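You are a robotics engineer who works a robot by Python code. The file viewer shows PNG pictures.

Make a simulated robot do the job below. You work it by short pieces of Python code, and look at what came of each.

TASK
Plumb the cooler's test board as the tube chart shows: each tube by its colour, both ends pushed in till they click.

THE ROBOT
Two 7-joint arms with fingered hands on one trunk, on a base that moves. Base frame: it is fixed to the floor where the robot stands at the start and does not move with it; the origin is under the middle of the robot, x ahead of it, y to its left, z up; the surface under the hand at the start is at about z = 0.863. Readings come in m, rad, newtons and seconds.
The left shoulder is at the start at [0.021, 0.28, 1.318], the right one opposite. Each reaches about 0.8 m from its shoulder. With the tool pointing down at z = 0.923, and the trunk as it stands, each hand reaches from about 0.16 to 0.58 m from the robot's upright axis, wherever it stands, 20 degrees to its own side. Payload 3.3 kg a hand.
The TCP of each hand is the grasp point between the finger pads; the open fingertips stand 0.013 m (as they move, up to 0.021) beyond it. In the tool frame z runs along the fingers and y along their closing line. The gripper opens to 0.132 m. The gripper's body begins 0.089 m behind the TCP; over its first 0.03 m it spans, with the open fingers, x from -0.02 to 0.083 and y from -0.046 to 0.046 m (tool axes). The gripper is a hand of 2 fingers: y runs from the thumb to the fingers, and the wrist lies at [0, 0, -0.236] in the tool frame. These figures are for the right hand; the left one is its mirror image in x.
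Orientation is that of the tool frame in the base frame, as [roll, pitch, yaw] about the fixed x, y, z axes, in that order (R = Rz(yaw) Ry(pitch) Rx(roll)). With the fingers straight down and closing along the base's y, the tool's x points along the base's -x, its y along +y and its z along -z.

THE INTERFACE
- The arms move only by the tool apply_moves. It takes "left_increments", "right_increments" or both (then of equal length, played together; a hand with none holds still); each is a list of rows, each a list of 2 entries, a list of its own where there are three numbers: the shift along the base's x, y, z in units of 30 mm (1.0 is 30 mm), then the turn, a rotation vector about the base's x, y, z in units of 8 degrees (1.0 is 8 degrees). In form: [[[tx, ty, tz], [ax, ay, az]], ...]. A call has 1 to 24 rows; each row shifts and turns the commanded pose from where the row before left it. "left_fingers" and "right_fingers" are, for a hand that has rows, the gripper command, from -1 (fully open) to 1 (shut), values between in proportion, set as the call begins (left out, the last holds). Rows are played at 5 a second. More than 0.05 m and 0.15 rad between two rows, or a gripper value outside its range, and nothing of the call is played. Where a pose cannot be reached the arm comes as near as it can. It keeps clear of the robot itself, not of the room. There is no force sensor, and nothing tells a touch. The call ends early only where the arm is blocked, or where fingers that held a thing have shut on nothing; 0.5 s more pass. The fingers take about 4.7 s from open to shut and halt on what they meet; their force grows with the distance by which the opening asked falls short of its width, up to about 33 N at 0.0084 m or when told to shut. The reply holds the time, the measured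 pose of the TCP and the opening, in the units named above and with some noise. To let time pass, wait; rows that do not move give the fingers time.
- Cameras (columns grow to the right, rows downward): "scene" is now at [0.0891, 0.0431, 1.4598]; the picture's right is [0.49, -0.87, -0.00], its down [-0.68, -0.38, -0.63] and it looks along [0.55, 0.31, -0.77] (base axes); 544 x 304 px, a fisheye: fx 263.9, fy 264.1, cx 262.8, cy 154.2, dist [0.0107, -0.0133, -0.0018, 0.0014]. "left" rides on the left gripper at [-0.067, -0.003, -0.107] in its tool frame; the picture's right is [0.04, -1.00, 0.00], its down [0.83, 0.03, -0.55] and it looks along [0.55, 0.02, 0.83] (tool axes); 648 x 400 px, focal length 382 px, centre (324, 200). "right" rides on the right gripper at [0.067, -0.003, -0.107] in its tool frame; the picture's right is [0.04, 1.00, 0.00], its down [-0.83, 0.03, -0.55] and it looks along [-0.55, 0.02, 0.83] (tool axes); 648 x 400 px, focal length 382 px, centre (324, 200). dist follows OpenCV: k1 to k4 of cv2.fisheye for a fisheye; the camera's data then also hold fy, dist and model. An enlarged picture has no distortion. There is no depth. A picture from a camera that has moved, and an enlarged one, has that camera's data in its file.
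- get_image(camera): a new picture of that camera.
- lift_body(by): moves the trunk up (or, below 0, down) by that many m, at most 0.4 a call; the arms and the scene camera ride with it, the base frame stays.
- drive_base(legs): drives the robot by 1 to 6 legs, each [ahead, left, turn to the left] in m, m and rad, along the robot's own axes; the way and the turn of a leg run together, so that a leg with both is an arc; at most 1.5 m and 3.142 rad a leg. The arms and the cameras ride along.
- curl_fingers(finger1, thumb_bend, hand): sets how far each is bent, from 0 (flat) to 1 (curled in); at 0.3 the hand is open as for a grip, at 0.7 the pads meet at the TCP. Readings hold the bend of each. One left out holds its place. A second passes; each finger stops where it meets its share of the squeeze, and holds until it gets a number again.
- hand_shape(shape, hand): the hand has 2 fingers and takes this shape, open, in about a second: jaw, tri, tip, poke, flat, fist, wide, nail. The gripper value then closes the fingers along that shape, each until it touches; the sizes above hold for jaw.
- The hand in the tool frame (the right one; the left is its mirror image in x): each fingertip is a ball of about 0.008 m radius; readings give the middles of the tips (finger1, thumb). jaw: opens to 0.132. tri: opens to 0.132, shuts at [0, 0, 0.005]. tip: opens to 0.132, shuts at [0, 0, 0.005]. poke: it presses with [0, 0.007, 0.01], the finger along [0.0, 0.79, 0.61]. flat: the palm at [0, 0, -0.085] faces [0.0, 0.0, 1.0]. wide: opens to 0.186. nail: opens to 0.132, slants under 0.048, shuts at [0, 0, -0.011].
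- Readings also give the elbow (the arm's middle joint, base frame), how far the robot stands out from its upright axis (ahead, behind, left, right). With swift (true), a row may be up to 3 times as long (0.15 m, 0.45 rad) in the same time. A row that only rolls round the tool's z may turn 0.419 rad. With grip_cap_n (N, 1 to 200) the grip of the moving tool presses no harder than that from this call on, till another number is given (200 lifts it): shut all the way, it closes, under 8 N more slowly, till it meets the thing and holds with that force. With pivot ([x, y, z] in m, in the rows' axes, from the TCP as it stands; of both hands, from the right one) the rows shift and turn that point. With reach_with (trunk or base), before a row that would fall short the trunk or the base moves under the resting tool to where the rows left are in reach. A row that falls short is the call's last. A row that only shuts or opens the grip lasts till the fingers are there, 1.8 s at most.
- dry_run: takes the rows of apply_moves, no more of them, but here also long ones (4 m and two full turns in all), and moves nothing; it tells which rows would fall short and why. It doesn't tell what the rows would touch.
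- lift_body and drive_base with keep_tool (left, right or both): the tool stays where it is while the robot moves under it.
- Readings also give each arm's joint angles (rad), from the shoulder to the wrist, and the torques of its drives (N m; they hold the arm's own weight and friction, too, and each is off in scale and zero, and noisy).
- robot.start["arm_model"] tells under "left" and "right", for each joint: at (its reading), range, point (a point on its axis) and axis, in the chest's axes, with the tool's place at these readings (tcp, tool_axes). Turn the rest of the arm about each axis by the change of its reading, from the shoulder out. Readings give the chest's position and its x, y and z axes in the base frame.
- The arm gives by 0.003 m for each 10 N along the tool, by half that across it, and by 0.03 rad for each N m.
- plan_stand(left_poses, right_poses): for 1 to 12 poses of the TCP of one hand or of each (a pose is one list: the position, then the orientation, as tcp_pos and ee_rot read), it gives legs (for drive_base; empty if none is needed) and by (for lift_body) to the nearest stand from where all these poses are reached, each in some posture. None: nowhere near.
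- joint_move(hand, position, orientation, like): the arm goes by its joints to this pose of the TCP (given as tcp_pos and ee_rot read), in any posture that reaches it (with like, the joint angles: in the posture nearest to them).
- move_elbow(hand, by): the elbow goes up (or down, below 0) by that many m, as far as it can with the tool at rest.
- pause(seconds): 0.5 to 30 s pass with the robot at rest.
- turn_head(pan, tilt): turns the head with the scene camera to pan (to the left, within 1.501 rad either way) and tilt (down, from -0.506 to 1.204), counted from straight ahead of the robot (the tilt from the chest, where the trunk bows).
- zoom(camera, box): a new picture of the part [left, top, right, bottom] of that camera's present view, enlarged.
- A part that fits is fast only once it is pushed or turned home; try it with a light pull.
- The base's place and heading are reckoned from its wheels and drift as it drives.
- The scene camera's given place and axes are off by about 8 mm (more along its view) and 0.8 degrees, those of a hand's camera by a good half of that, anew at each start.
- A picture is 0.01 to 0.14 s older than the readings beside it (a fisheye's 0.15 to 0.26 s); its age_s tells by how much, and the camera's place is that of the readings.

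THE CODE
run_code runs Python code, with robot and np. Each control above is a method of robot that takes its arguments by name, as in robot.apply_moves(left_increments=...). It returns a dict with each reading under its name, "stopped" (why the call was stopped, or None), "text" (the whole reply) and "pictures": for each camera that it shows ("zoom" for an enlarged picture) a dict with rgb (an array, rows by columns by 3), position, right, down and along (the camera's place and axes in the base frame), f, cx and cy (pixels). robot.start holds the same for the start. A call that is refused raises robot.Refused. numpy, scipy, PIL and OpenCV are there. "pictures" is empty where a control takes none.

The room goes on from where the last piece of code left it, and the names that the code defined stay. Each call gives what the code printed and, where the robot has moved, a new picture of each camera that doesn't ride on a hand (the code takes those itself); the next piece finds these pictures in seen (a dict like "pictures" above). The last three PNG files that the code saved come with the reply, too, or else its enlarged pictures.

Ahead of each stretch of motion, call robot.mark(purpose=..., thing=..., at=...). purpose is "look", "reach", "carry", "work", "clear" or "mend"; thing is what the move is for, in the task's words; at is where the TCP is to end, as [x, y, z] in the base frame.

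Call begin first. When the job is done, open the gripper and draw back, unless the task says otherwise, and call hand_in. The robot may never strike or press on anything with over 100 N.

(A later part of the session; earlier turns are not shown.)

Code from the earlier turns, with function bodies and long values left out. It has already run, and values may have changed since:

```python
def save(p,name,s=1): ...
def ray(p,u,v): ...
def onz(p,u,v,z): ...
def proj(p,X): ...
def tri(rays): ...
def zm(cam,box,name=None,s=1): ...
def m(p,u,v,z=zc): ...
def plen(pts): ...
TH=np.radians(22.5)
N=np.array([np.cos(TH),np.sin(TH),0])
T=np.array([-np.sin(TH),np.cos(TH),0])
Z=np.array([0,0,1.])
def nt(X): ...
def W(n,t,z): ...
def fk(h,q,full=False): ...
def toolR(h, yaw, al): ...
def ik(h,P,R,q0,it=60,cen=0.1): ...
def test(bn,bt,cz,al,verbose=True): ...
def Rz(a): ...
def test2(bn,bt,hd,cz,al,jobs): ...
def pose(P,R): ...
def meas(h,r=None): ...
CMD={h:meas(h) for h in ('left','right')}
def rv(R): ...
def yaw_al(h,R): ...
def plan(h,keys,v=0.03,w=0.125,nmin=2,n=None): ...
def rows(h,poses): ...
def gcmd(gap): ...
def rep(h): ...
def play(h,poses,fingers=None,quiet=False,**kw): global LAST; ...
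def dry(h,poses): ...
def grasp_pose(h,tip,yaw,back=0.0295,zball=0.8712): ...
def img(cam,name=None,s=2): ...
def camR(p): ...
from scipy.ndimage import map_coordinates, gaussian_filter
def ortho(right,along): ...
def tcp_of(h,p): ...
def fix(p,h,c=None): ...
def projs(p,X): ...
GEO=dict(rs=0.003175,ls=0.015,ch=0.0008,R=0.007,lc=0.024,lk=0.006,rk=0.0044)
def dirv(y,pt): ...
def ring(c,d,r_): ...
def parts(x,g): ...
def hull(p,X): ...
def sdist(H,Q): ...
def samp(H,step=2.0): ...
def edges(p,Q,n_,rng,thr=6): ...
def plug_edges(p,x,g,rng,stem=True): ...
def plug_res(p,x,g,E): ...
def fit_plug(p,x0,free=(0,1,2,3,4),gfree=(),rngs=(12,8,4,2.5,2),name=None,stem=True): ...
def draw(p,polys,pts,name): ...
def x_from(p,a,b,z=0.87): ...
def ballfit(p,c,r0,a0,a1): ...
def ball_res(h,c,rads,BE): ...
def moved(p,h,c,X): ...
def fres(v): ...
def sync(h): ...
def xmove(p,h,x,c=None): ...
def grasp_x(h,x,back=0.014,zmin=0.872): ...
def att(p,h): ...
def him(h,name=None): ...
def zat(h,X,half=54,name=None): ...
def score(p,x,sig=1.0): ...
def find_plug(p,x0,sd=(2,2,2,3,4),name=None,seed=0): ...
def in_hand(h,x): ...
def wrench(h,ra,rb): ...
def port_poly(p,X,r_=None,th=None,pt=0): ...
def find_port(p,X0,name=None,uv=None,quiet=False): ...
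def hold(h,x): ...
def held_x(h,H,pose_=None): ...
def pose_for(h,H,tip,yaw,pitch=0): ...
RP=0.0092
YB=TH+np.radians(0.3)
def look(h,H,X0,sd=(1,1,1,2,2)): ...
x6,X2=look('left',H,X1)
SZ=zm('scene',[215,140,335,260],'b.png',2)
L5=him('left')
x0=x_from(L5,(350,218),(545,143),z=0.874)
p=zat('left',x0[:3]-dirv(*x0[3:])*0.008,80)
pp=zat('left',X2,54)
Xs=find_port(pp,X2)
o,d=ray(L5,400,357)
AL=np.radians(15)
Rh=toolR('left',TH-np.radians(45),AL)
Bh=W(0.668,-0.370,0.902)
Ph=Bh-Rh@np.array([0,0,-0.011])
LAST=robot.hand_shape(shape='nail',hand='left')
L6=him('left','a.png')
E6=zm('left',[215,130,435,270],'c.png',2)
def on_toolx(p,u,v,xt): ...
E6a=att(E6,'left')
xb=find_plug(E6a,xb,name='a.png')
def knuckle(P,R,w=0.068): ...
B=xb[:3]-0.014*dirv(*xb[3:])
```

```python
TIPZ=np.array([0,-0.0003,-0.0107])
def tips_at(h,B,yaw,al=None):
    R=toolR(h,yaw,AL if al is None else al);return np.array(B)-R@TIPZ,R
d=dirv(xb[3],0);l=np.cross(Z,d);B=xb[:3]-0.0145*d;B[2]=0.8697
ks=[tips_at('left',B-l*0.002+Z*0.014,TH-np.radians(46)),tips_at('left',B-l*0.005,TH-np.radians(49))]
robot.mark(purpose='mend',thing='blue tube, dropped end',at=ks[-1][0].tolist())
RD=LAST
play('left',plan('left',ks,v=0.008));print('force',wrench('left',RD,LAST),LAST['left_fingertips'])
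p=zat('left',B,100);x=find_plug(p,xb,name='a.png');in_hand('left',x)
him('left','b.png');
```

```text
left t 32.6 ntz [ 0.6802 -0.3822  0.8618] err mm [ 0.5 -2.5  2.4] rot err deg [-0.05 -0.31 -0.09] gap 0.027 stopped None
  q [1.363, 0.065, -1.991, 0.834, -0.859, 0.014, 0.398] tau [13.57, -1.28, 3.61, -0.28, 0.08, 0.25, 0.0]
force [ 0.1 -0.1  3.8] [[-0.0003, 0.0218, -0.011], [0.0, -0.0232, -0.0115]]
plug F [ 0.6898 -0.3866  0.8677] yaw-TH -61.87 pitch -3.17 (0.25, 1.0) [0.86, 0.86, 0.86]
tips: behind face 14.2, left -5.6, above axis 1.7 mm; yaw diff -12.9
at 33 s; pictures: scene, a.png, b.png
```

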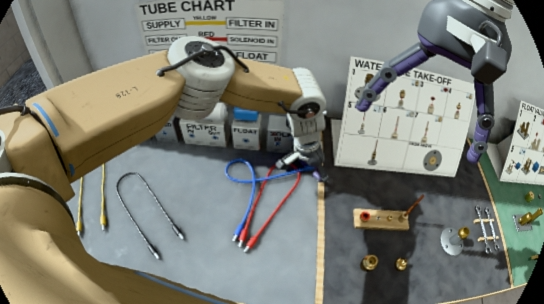

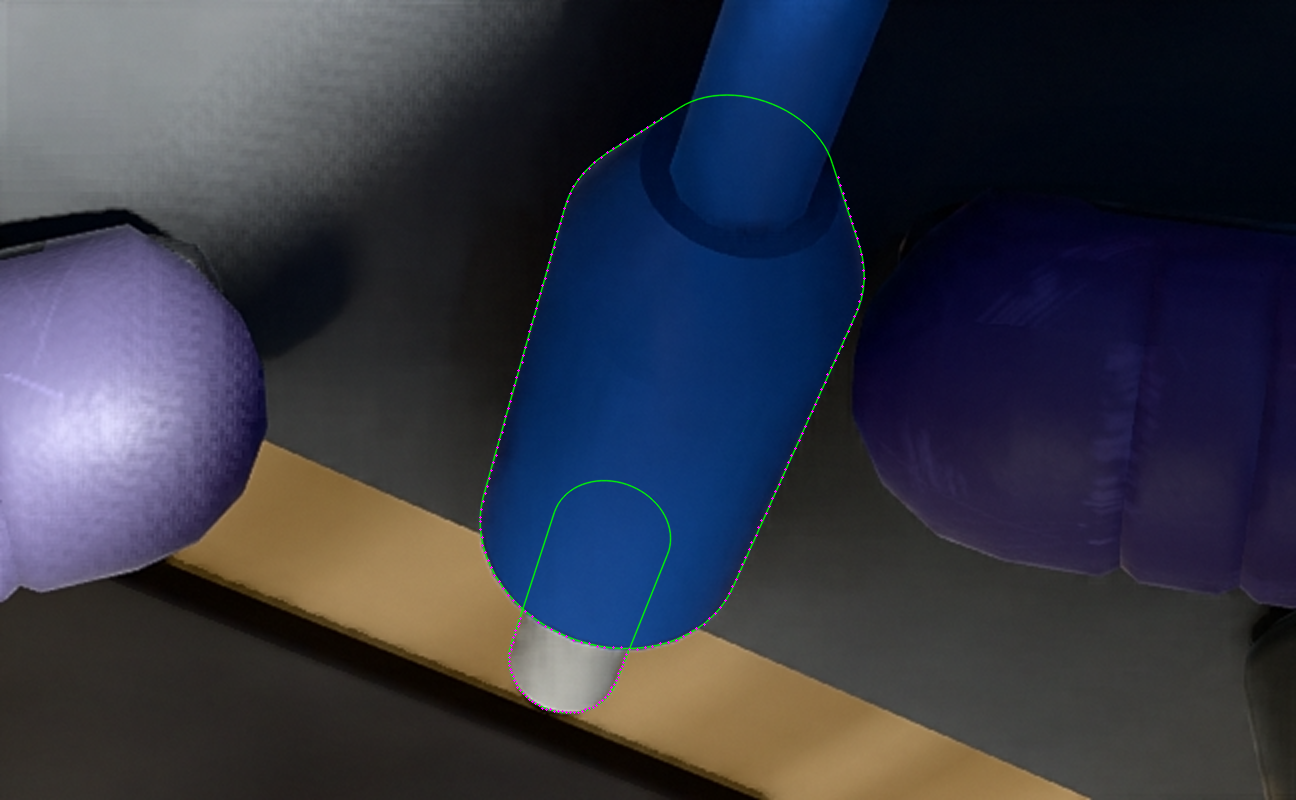

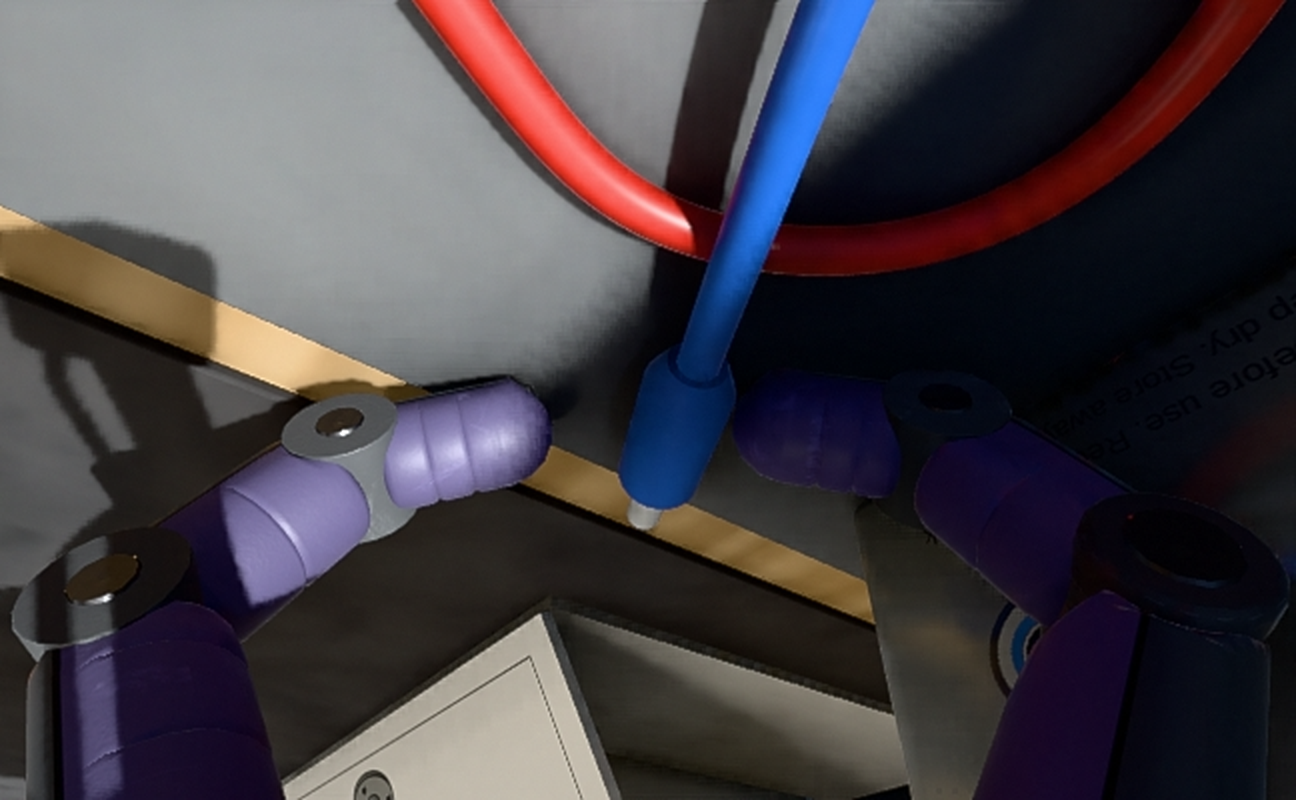

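```python
k=tips_at('left',B-l*0.007-Z*0.0007,TH-np.radians(56))
play('left',plan('left',[k],n=4),fingers=1,grip_cap_n=15)
print('force',wrench('left',RD,LAST),LAST['left_fingertips'],LAST['left_bend'])
p=zat('left',B-l*0.006,100);x0=x.copy();x0[:3]-=l*0.007
x=find_plug(p,x0,name='a.png');in_hand('left',x)
```

```text
left t 33.9 ntz [ 0.6791 -0.3807  0.8593] err mm [1.4 0.1 0.6] rot err deg [ 0.06 -0.   -0.07] gap 0.0116 stopped None
  q [1.37, 0.072, -2.021, 0.834, -0.831, 0.07, 0.29] tau [14.27, -0.23, 3.77, 0.08, 0.33, 0.1, 0.04]
force [-0.6  0.3  3.2] [[-0.0001, 0.0109, -0.012], [0.0004, -0.0141, -0.0134]] [0.73, 0.56]
plug F [ 0.6837 -0.3904  0.8681] yaw-TH -64.51 pitch -2.76 (0.25, 0.95) [0.73, 0.73, 0.73]
tips: behind face 14.7, left -0.2, above axis 2.2 mm; yaw diff -8.5
at 34 s; pictures: scene, a.png
```

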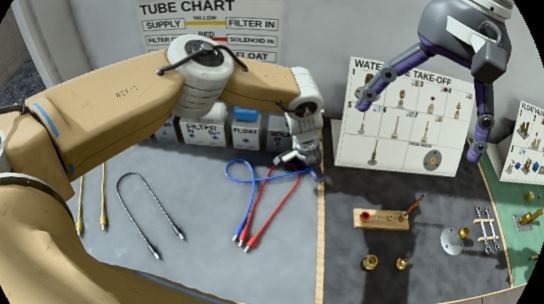

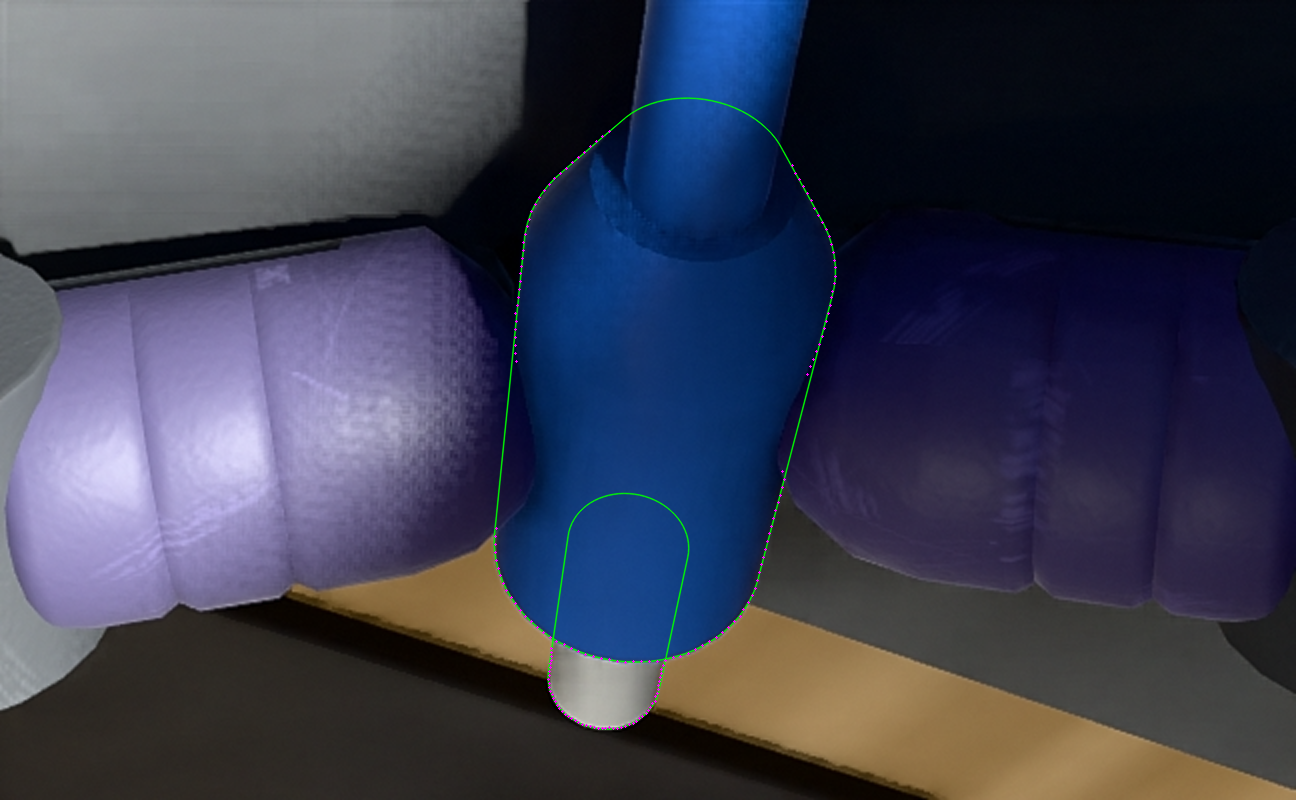

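```python
def port2(p,X0,name=None,reach=1.0):
    lg=np.log(gaussian_filter(np.asarray(p['rgb'],float).mean(2),1.2)+8);C1=ring(np.zeros(3),dirv(TH,0),1.)[::2]
    val=lambda U:map_coordinates(lg,[U[...,1]-.5,U[...,0]-.5],order=0,mode='nearest')
    u0=projs(p,X0)[0];rp_=p['f']*RP/np.linalg.norm(X0-p['position']);a=np.arange(-reach,reach,0.035)*rp_
    gg=np.stack(np.meshgrid(a,a),-1).reshape(-1,1,2);L=lambda k:val(gg+projs(p,X0+C1*RP*k))
    w=L(0.8);sc=np.clip(np.minimum(w,L(1.18))-L(1.0),0,0.4).mean(1)+0.5*np.clip(w-L(0.57),0,0.3).mean(1)
    return find_port(p,X0,name=name,uv=u0+gg[sc.argmax(),0])
def look(h,H,X0,sd=(1,1,1,2.5,2.5),reach=0.7):
    x=held_x(h,H);p=zat(h,x[:3]+dirv(*x[3:])*0.002,108)
    print('raw off',(nt(p['raw'][0]-CMD[h][0])*1000).round(1),np.degrees(nt(rv(p['raw'][1]@CMD[h][1].T))).round(2),LAST[h+'_fingertips'])
    x1,g,E,q=fit_plug(p,x,rngs=(10,6,3,2));s1=score(p,x1)
    if q[1]>0.88 and s1>0.55 and len(E[1])>35:
        x=x1;print('plug F',nt(x[:3]),'yaw',np.degrees(x[3]-TH).round(2),'pitch',np.degrees(x[4]).round(2),q,round(s1,2))
    else:x=find_plug(p,x,sd=sd)
    in_hand(h,x);X=port2(p,X0,reach=reach)
    draw(p,[hull(p,Y) for Y in parts(x,GEO)[:2]]+[port_poly(p,X)],p['portE'],'a.png')
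    print('tip - port mm',(nt(x[:3]+dirv(*x[3:])*GEO['ls']-X)*1000).round(2))
    return x,X
H=hold('left',x);X0=W(0.7335,-0.350,0.9003)
k1=(CMD['left'][0]+Z*0.010-N*0.001,Rz(0.05)@CMD['left'][1]);k3=pose_for('left',H,X0-N*0.010,YB)
k2=pose_for('left',H,X0-N*0.024-T*0.014,YB-0.25)
ps=plan('left',[k1,k2,k3],v=0.008,w=0.11)
print([round(float(knuckle(P,R,0.058)),3) for P,R in ps])
robot.mark(purpose='carry',thing='blue tube end to SOLENOID OUT',at=k3[0].tolist())
play('left',ps)
x,X=look('left',H,X0)
```

```text
[0.727, 0.725, 0.722, 0.718, 0.714, 0.709, 0.705, 0.7, 0.695, 0.691, 0.692, 0.703, 0.708]
left t 37.0 ntz [ 0.6969 -0.3532  0.8906] err mm [-0.8 -1.8  0.3] rot err deg [ 0.36 -0.32 -0.15] gap 0.0097 stopped None
  q [1.346, -0.061, -1.778, 0.649, -1.18, -0.297, 1.267] tau [15.48, -0.93, 3.14, 0.12, 0.17, -0.15, 0.07]
raw off [-0.7 -0.9  0. ] [ 0.34 -0.16 -0.17] [[0.0005, 0.0128, -0.0112], [-0.0001, -0.014, -0.0127]]
plug F [ 0.7088 -0.3507  0.9009] yaw -2.14 pitch 12.63 (0.26, 0.95) 0.6
tips: behind face 14.0, left -1.1, above axis 4.0 mm; yaw diff -10.9
port [ 0.7336 -0.3485  0.9006] n 62 res 0.21 dist 0.1518
tip - port mm [-10.24  -2.8    3.57]
at 39 s; pictures: scene, a.png
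```

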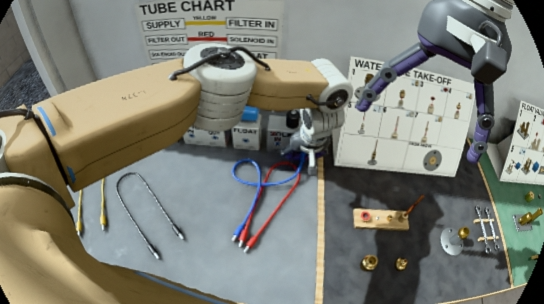

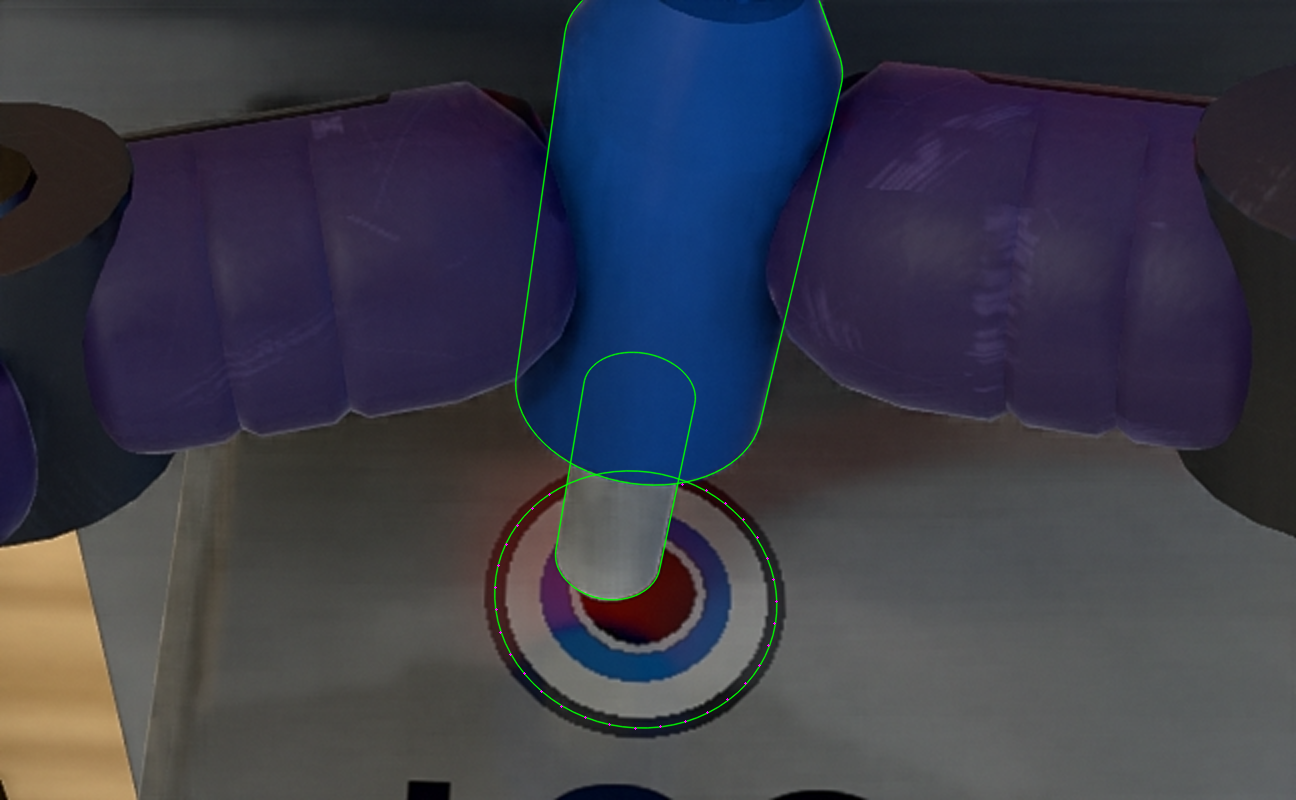

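```python
H=hold('left',x)
x,X=look('left',H,X);H=hold('left',x)
for pt in (0,3,6):
    ks=[pose_for('left',H,X-N*0.005,YB,np.radians(pt)),pose_for('left',H,X+N*0.020,YB,np.radians(pt))]
    print(np.degrees(yaw_al('left',ks[0][1])));dry('left',plan('left',ks,v=0.005))
```

```text
raw off [-0.7 -0.9  0. ] [ 0.33 -0.16 -0.15] [[0.0005, 0.0128, -0.0112], [-0.0001, -0.014, -0.0127]]
plug F [ 0.709  -0.3503  0.9012] yaw -1.29 pitch 17.94 (0.29, 0.95) 0.56
tips: behind face 13.9, left -1.3, above axis 5.1 mm; yaw diff -10.1
port [ 0.7336 -0.3485  0.9006] n 62 res 0.2 dist 0.1517
tip - port mm [-10.34  -2.18   5.2 ]
[32.4003 -0.4109]
10 left hand would fall short: row 7, 8, 9 (row 7: the arm is stretched; short by 0.006 m and 0.0 rad; the last pose is in reach with the trunk moved by -0.05 m; with reach_with the robot looks for a place from which the rows are in reach)
left fingertips at the last pose, as now bent (base frame): [[0.809, -0.056, 0.905], [0.796, -0.035, 0.906]]
[32.4136  2.6317]
9 left hand would fall short: row 8 (row 8: the arm is stretched; short by 0.005 m and 0.0 rad; the last pose is in reach with the trunk moved by -0.05 m; with reach_with the robot looks for a place from which the rows are in reach)
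left fingertips at the last pose, as now bent (base frame): [[0.809, -0.056, 0.904], [0.796, -0.035, 0.904]]
[32.4537  5.6746]
9 every row is in reach
left fingertips at the last pose, as now bent (base frame): [[0.809, -0.056, 0.902], [0.796, -0.035, 0.902]]
at 46 s; pictures: scene, a.png
```

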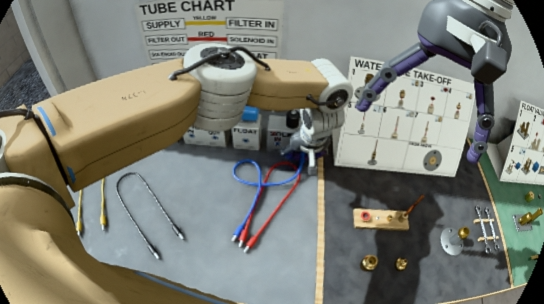

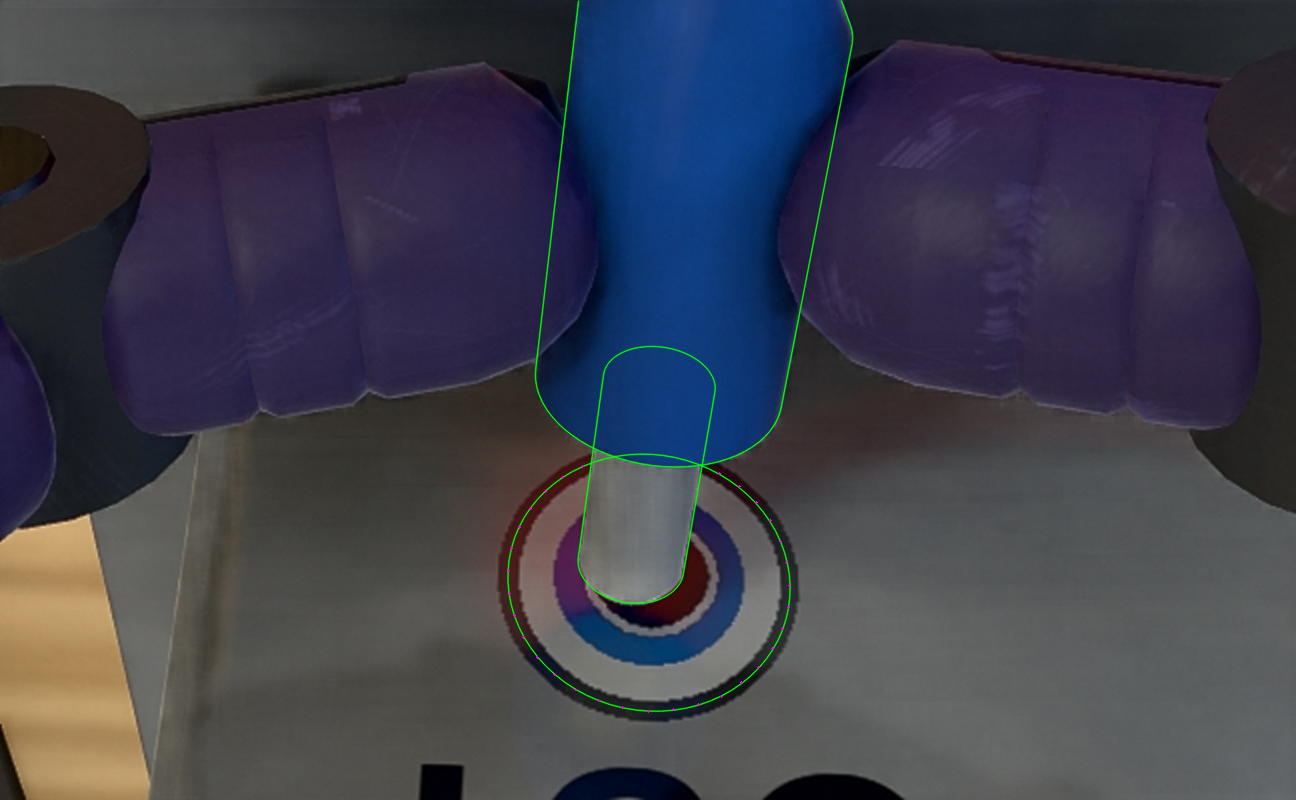

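```python
def look(h,H,X0,sd=(1,1,1,2.5,2.5),reach=0.7,name='a.png',port=True):
    x=held_x(h,H);q=att(dict(position=np.zeros(3),right=np.array([1.,0,0]),down=np.array([0,1.,0]),along=np.array([0,0,1.]),f=382.4,cx=324,cy=200),h)
    u=projs(q,x[:3]-dirv(*x[3:])*0.002)[0];hx=122;hy=hx*400/648
    p=att(zm(h,[u[0]-hx,u[1]-hy,u[0]+hx,u[1]+hy]),h);globals()['PLK']=p
    print('raw off',(nt(p['raw'][0]-CMD[h][0])*1000).round(1),np.degrees(nt(rv(p['raw'][1]@CMD[h][1].T))).round(2),LAST[h+'_fingertips'])
    x1,g,E,q=fit_plug(p,x,rngs=(10,6,3,2));s1=score(p,x1)
    if q[1]>0.85 and s1>0.5:
        x=x1;print('plug F',nt(x[:3]),'yaw',np.degrees((x[3]-TH+np.pi)%(2*np.pi)-np.pi).round(2),'pitch',np.degrees(x[4]).round(2),q,round(s1,2))
    else:x=find_plug(p,x,sd=sd);s1=score(p,x)
    in_hand(h,x);X=port2(p,X0,reach=reach) if port else X0
    draw(p,[hull(p,Y) for Y in parts(x,GEO)[:2]]+[port_poly(p,X)],p.get('portE',[]),name)
    e=nt(x[:3]+dirv(*x[3:])*GEO['ls']-X)*1000;print('tip - port mm',e.round(2))
    globals()['OK']=s1>0.42 and len(p.get('portE',[]))>30
    return x,X
k=pose_for('left',H,X-N*0.005,YB,np.radians(2))
robot.mark(purpose='work',thing='push blue tube end into SOLENOID OUT',at=(k[0]+N*0.02).tolist())
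play('left',plan('left',[k],v=0.005,w=0.1))
if not LAST['stopped']:
    x,X=look('left',H,X);H=hold('left',x)
    if OK and abs(np.degrees(x[4]))<7:
        pt=np.clip(x[4],0,np.radians(4))
        ks=[pose_for('left',H,X-N*0.002,YB,pt),pose_for('left',H,X+N*0.007+Z*0.007*np.tan(pt)*0.5,YB,pt)];RD=LAST
        play('left',plan('left',ks,v=0.003));print('force',wrench('left',RD,LAST))
        x,X_=look('left',H,X,name='b.png')
```

```text
left t 50.3 ntz [ 0.6997 -0.3513  0.8948] err mm [-0.1 -1.1  2. ] rot err deg [ 0.34 -0.45 -0.14] gap 0.0071 stopped None
  q [1.025, -0.103, -0.199, 0.459, -0.618, -1.421, -0.201] tau [15.66, -1.45, 1.25, 5.19, 0.16, 0.15, 0.03]
raw off [-1.7  0.8  1.6] [ 0.25 -0.33 -0.13] [[0.0004, 0.0114, -0.0107], [-0.0001, -0.013, -0.0106]]
plug F [ 0.7136 -0.3476  0.9003] yaw 4.94 pitch 8.38 (0.25, 0.96) 0.67
tips: behind face 13.6, left -0.6, above axis 5.2 mm; yaw diff -5.0
port [ 0.7334 -0.3507  0.899 ] n 61 res 0.27 dist 0.1445
tip - port mm [-5.03  4.35  3.43]
at 51 s; pictures: scene, a.png
```

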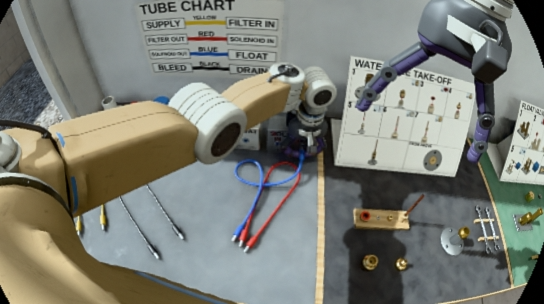

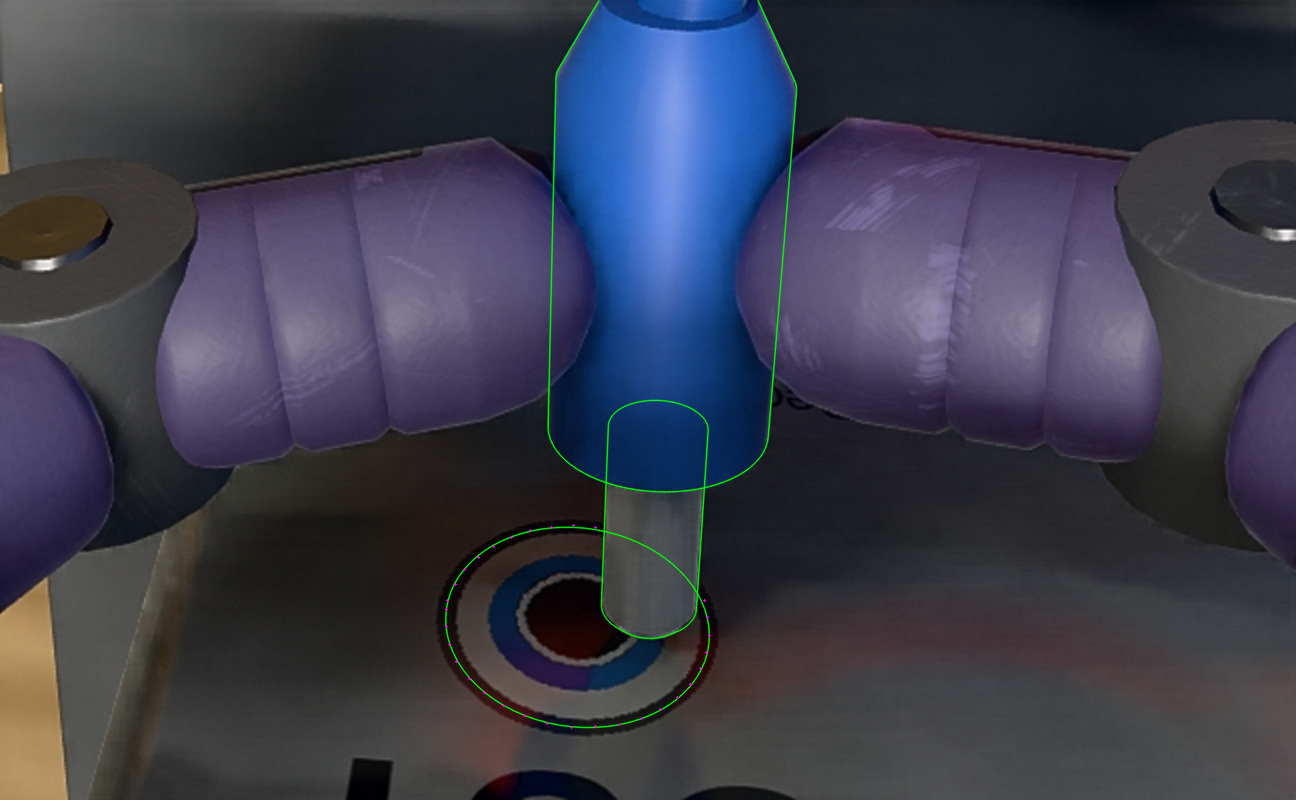

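```python
def enter(h,x,X,depth=0.008,lead=0.0004,al=None):
    H=hold(h,x);y,a=yaw_al(h,CMD[h][1]);R=toolR(h,y+YB-x[3],a if al is None else al)
    tipv=R@(H[0]+H[1]*GEO['ls']);B=np.mean(LAST[h+'_fingertips'],axis=0);back=(H[0]-B)@H[1];gv=R@(H[0]-H[1]*back)
    Xa=X-Z*lead
    return [(Xa-N*0.002-tipv,R),(Xa+N*0.0025-tipv,R),(X+N*(depth-GEO['ls']-back)-gv,R)]
x,X=look('left',H,X,reach=0.2);H=hold('left',x)
if OK:
    RD=LAST;play('left',plan('left',enter('left',x,X),v=0.004));print('force',wrench('left',RD,LAST))
    xe=np.r_[X-N*0.007,YB,0.02]
    x,X_=look('left',hold('left',xe),X,name='b.png',reach=0.3)
```

```text
raw off [-1.7  0.8  1.6] [ 0.24 -0.34 -0.14] [[0.0004, 0.0114, -0.0107], [-0.0001, -0.013, -0.0106]]
plug F [ 0.7137 -0.3476  0.9004] yaw 5.2 pitch 9.59 (0.25, 0.94) 0.67
tips: behind face 13.5, left -0.6, above axis 5.4 mm; yaw diff -4.7
port [ 0.7334 -0.3506  0.8989] n 61 res 0.28 dist 0.1446
tip - port mm [-5.02  4.4   3.97]
left t 58.1 ntz [ 0.7096 -0.3524  0.8934] err mm [-2.6 -0.3 -0.2] rot err deg [ 0.26  0.09 -0.17] gap 0.0061 stopped None
  q [1.091, -0.145, -0.173, 0.304, -0.309, -1.363, -0.579] tau [19.55, 0.8, 0.25, 7.6, 0.92, 1.29, 0.03]
force [-7.8 -0.  -1.7]
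raw off [-4.   0.3  0.7] [ 0.41 -0.02 -0.07] [[0.0004, 0.0114, -0.0107], [-0.0001, -0.013, -0.0106]]
plug F [ 0.7202 -0.3502  0.901 ] yaw-TH 3.35 pitch 6.29 (0.27, 0.74) [0.41, 0.39, 0.38]
tips: behind face 7.8, left -0.6, above axis 4.1 mm; yaw diff -1.7
port [ 0.7356 -0.3498  0.901 ] n 64 res 0.33 dist 0.1365
tip - port mm [-0.53  0.46  1.71]
at 58 s; pictures: scene, a.png, b.png
```

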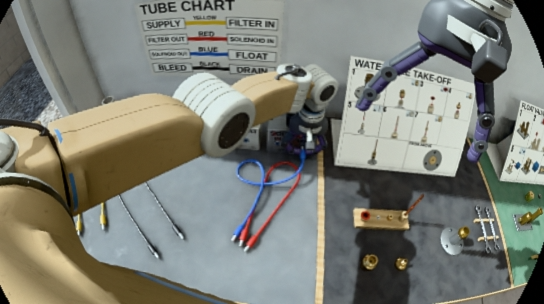

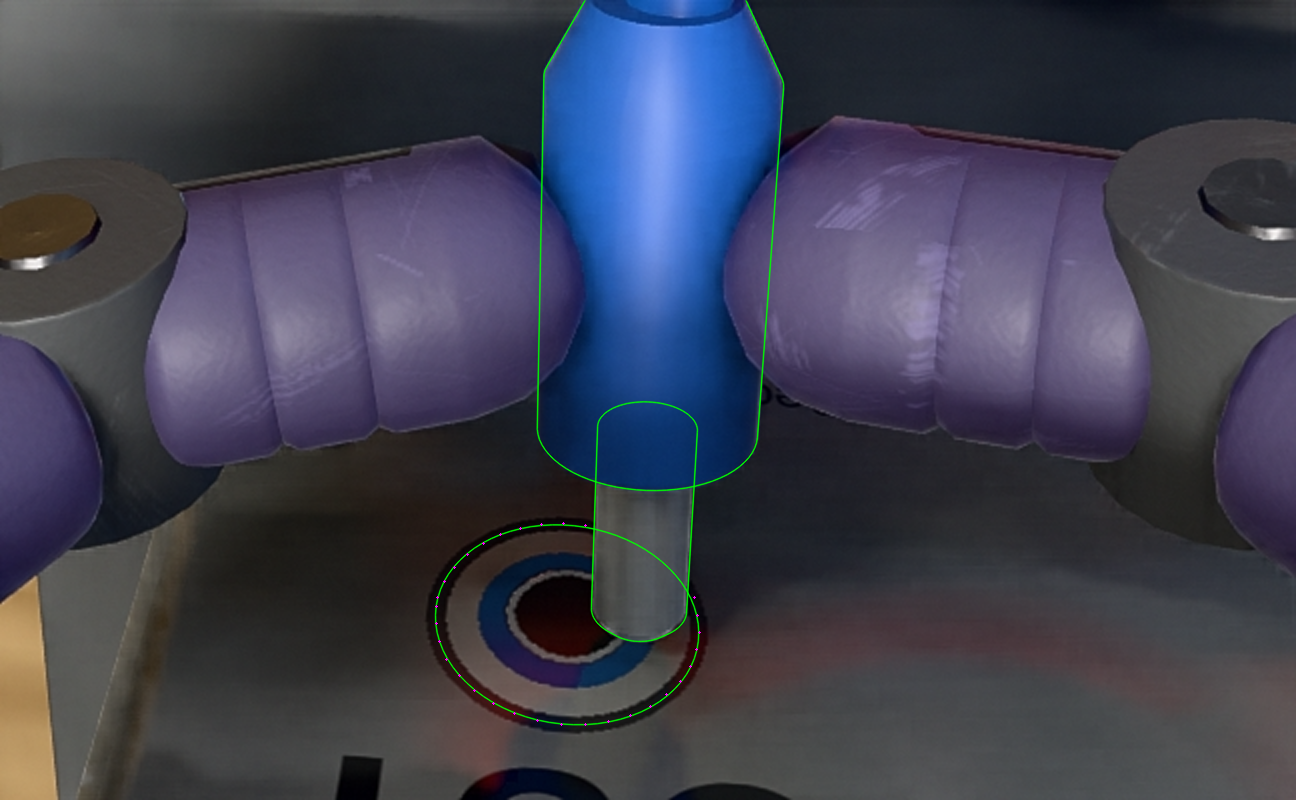

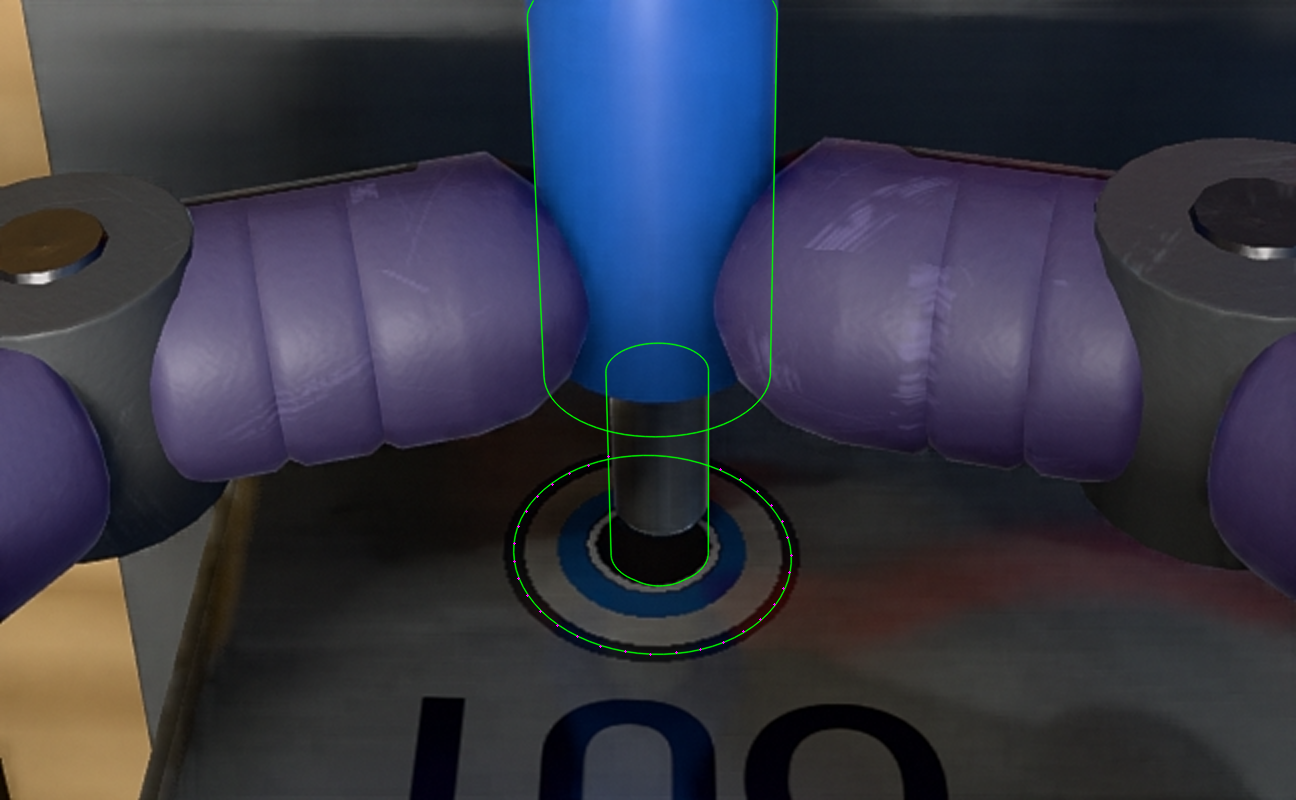

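```python
p=PLK
x0=np.r_[W(0.7195,-0.3502,0.8985),YB+0.05,-0.03]
xx=find_plug(p,x0,sd=(1,0.5,1,2,3),name='a.png');in_hand('left',xx)
print(nt(xx[:3]+dirv(*xx[3:])*0.015-X_)*1000)
p2=zat('left',xx[:3]-N*0.005,135,'c.png');xy=find_plug(p2,xx,sd=(1,0.5,1,2,3),name='b.png');in_hand('left',xy)
Xy=port2(p2,X_,reach=0.2);print(nt(xy[:3]+dirv(*xy[3:])*0.015-Xy)*1000)
```

```text
plug F [ 0.7185 -0.3503  0.8992] yaw-TH 3.47 pitch 1.19 (0.25, 0.96) [0.6, 0.6, 0.6]
tips: behind face 6.5, left -0.6, above axis 5.2 mm; yaw diff -1.5
[-2.0964  0.4331 -1.508 ]
plug F [ 0.7183 -0.3503  0.8993] yaw-TH 3.44 pitch 1.21 (0.25, 0.98) [0.69, 0.69, 0.69]
tips: behind face 6.3, left -0.6, above axis 5.0 mm; yaw diff -1.6
port [ 0.7356 -0.3498  0.901 ] n 64 res 0.29 dist 0.1364
[-2.2526  0.4081 -1.3522]
at 58 s; pictures: a.png, c.png, b.png
```

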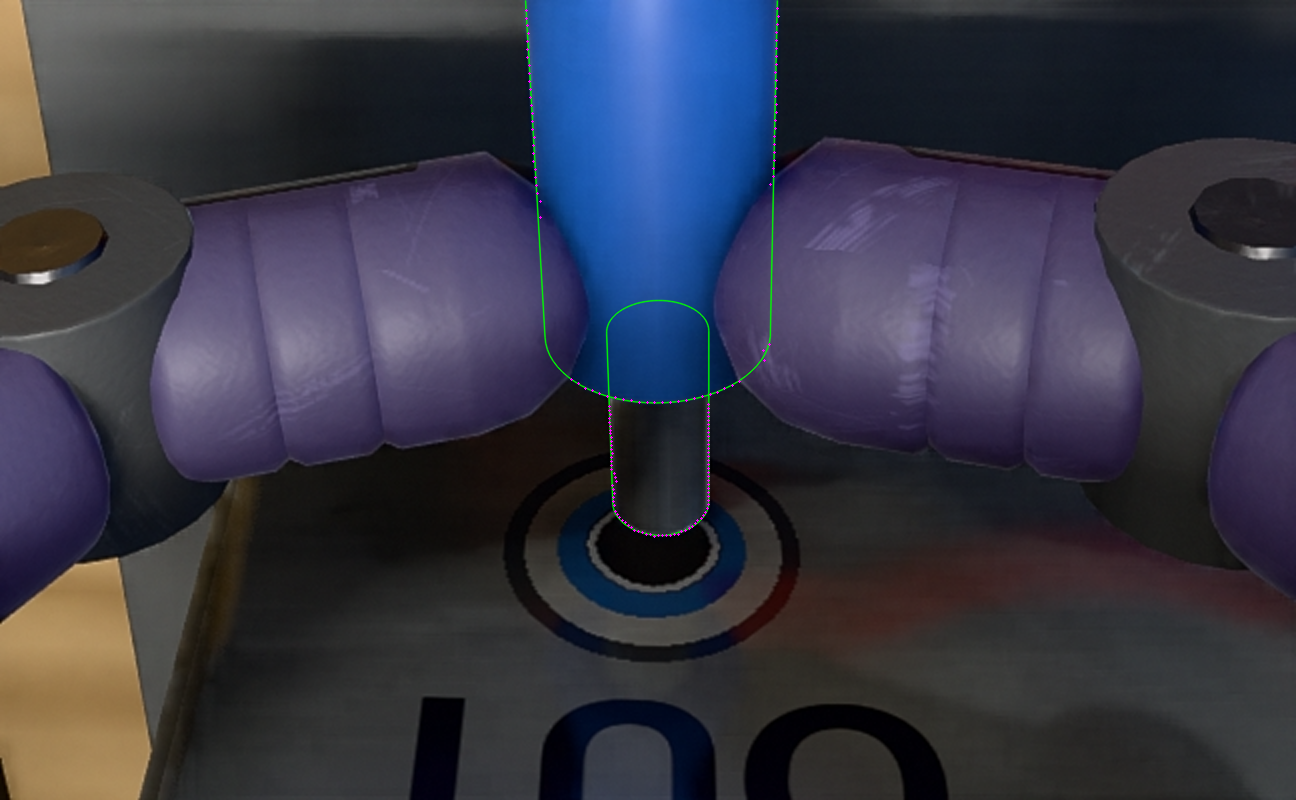

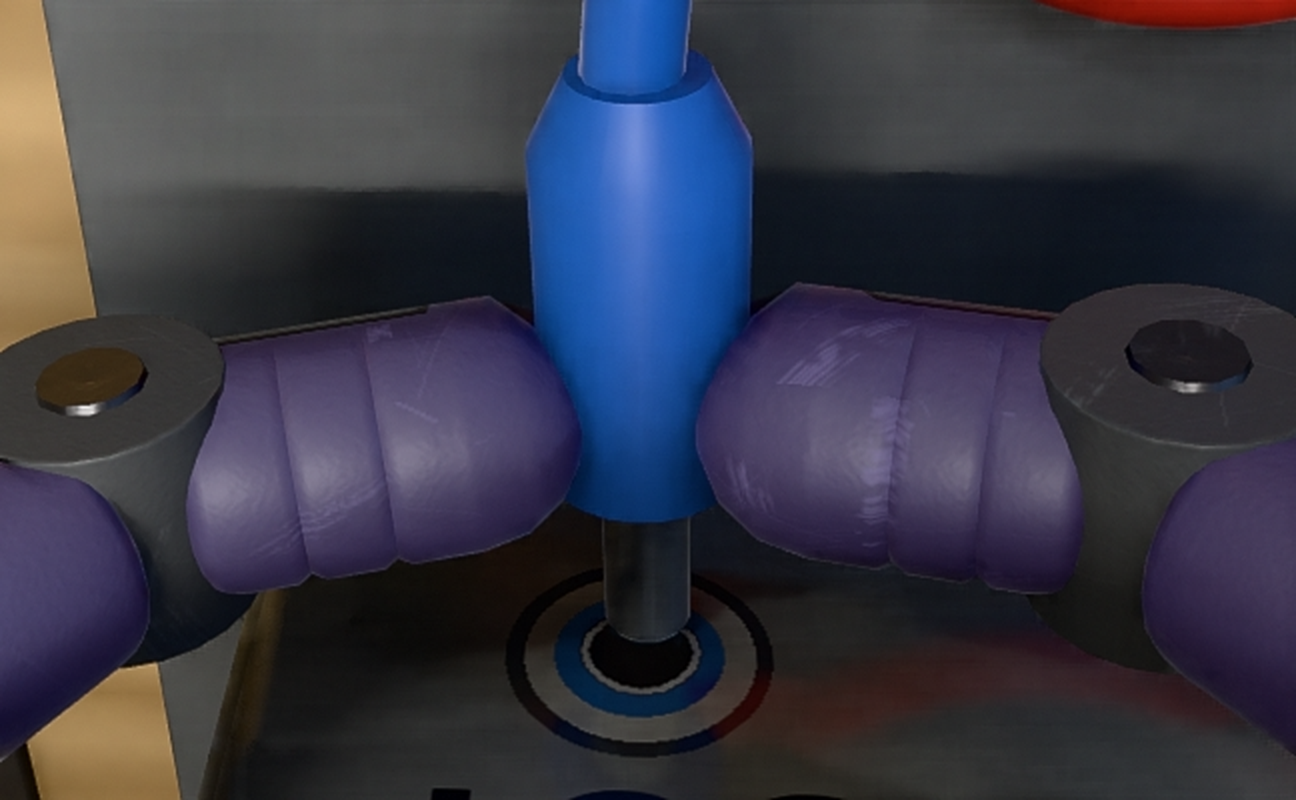

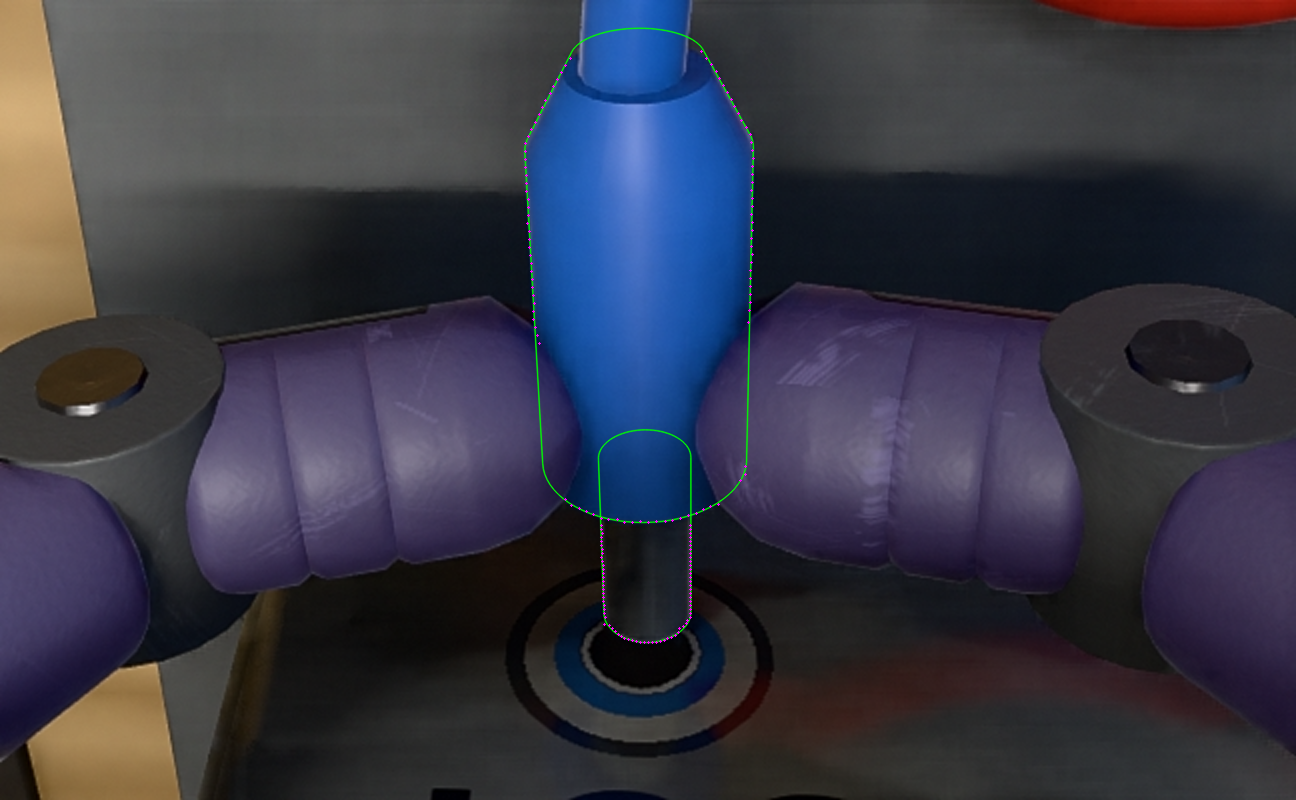

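```python
RP=0.00898
X=port2(p2,X_,reach=0.2);x=xy;H=hold('left',x);print(nt(x[:3]+dirv(*x[3:])*0.015-X)*1000)
def aim(h,x,tip,al=None,yaw=None):
    H=hold(h,x);y,a=yaw_al(h,CMD[h][1]);R=toolR(h,y+(YB if yaw is None else yaw)-x[3],a if al is None else al)
    return tip-R@(H[0]+H[1]*GEO['ls']),R
k2=aim('left',x,X-N*0.0045-Z*0.0005)
k1=(CMD['left'][0]-N*0.004+Z*0.0005,CMD['left'][1])
robot.mark(purpose='mend',thing='blue tube end at SOLENOID OUT',at=(k2[0]+N*0.012).tolist())
play('left',plan('left',[k1,k2],v=0.003));print('force',wrench('left',RD,LAST))
if not LAST['stopped']:
    x,X=look('left',H,X,reach=0.4);H=hold('left',x)
```

```text
port [ 0.7333 -0.3499  0.9033] n 64 res 0.29 dist 0.1332
[ 0.0448  0.4779 -3.6685]
left t 59.3 ntz [ 0.7079 -0.3514  0.8956] err mm [ 0.4  0.  -1.1] rot err deg [ 0.5  -0.14  0.23] gap 0.0062 stopped None
  q [1.047, -0.126, -0.175, 0.414, -0.429, -1.419, -0.518] tau [15.91, -1.64, 1.04, 5.16, 0.12, 0.15, 0.0]
force [ 0.2  0.1 -0.3]
raw off [-2.  -0.4 -0.3] [ 0.35 -0.07  0.08] [[0.0001, 0.0112, -0.0102], [-0.0001, -0.013, -0.0106]]
plug F [ 0.7146 -0.3496  0.9029] yaw -0.11 pitch 6.12 (0.24, 0.94) 0.68
tips: behind face 6.9, left -0.9, above axis 5.0 mm; yaw diff -2.0
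port [ 0.7305 -0.3502  0.9028] n 64 res 0.25 dist 0.137
tip - port mm [-1.    0.57  1.67]
at 60 s; pictures: scene, a.png
```

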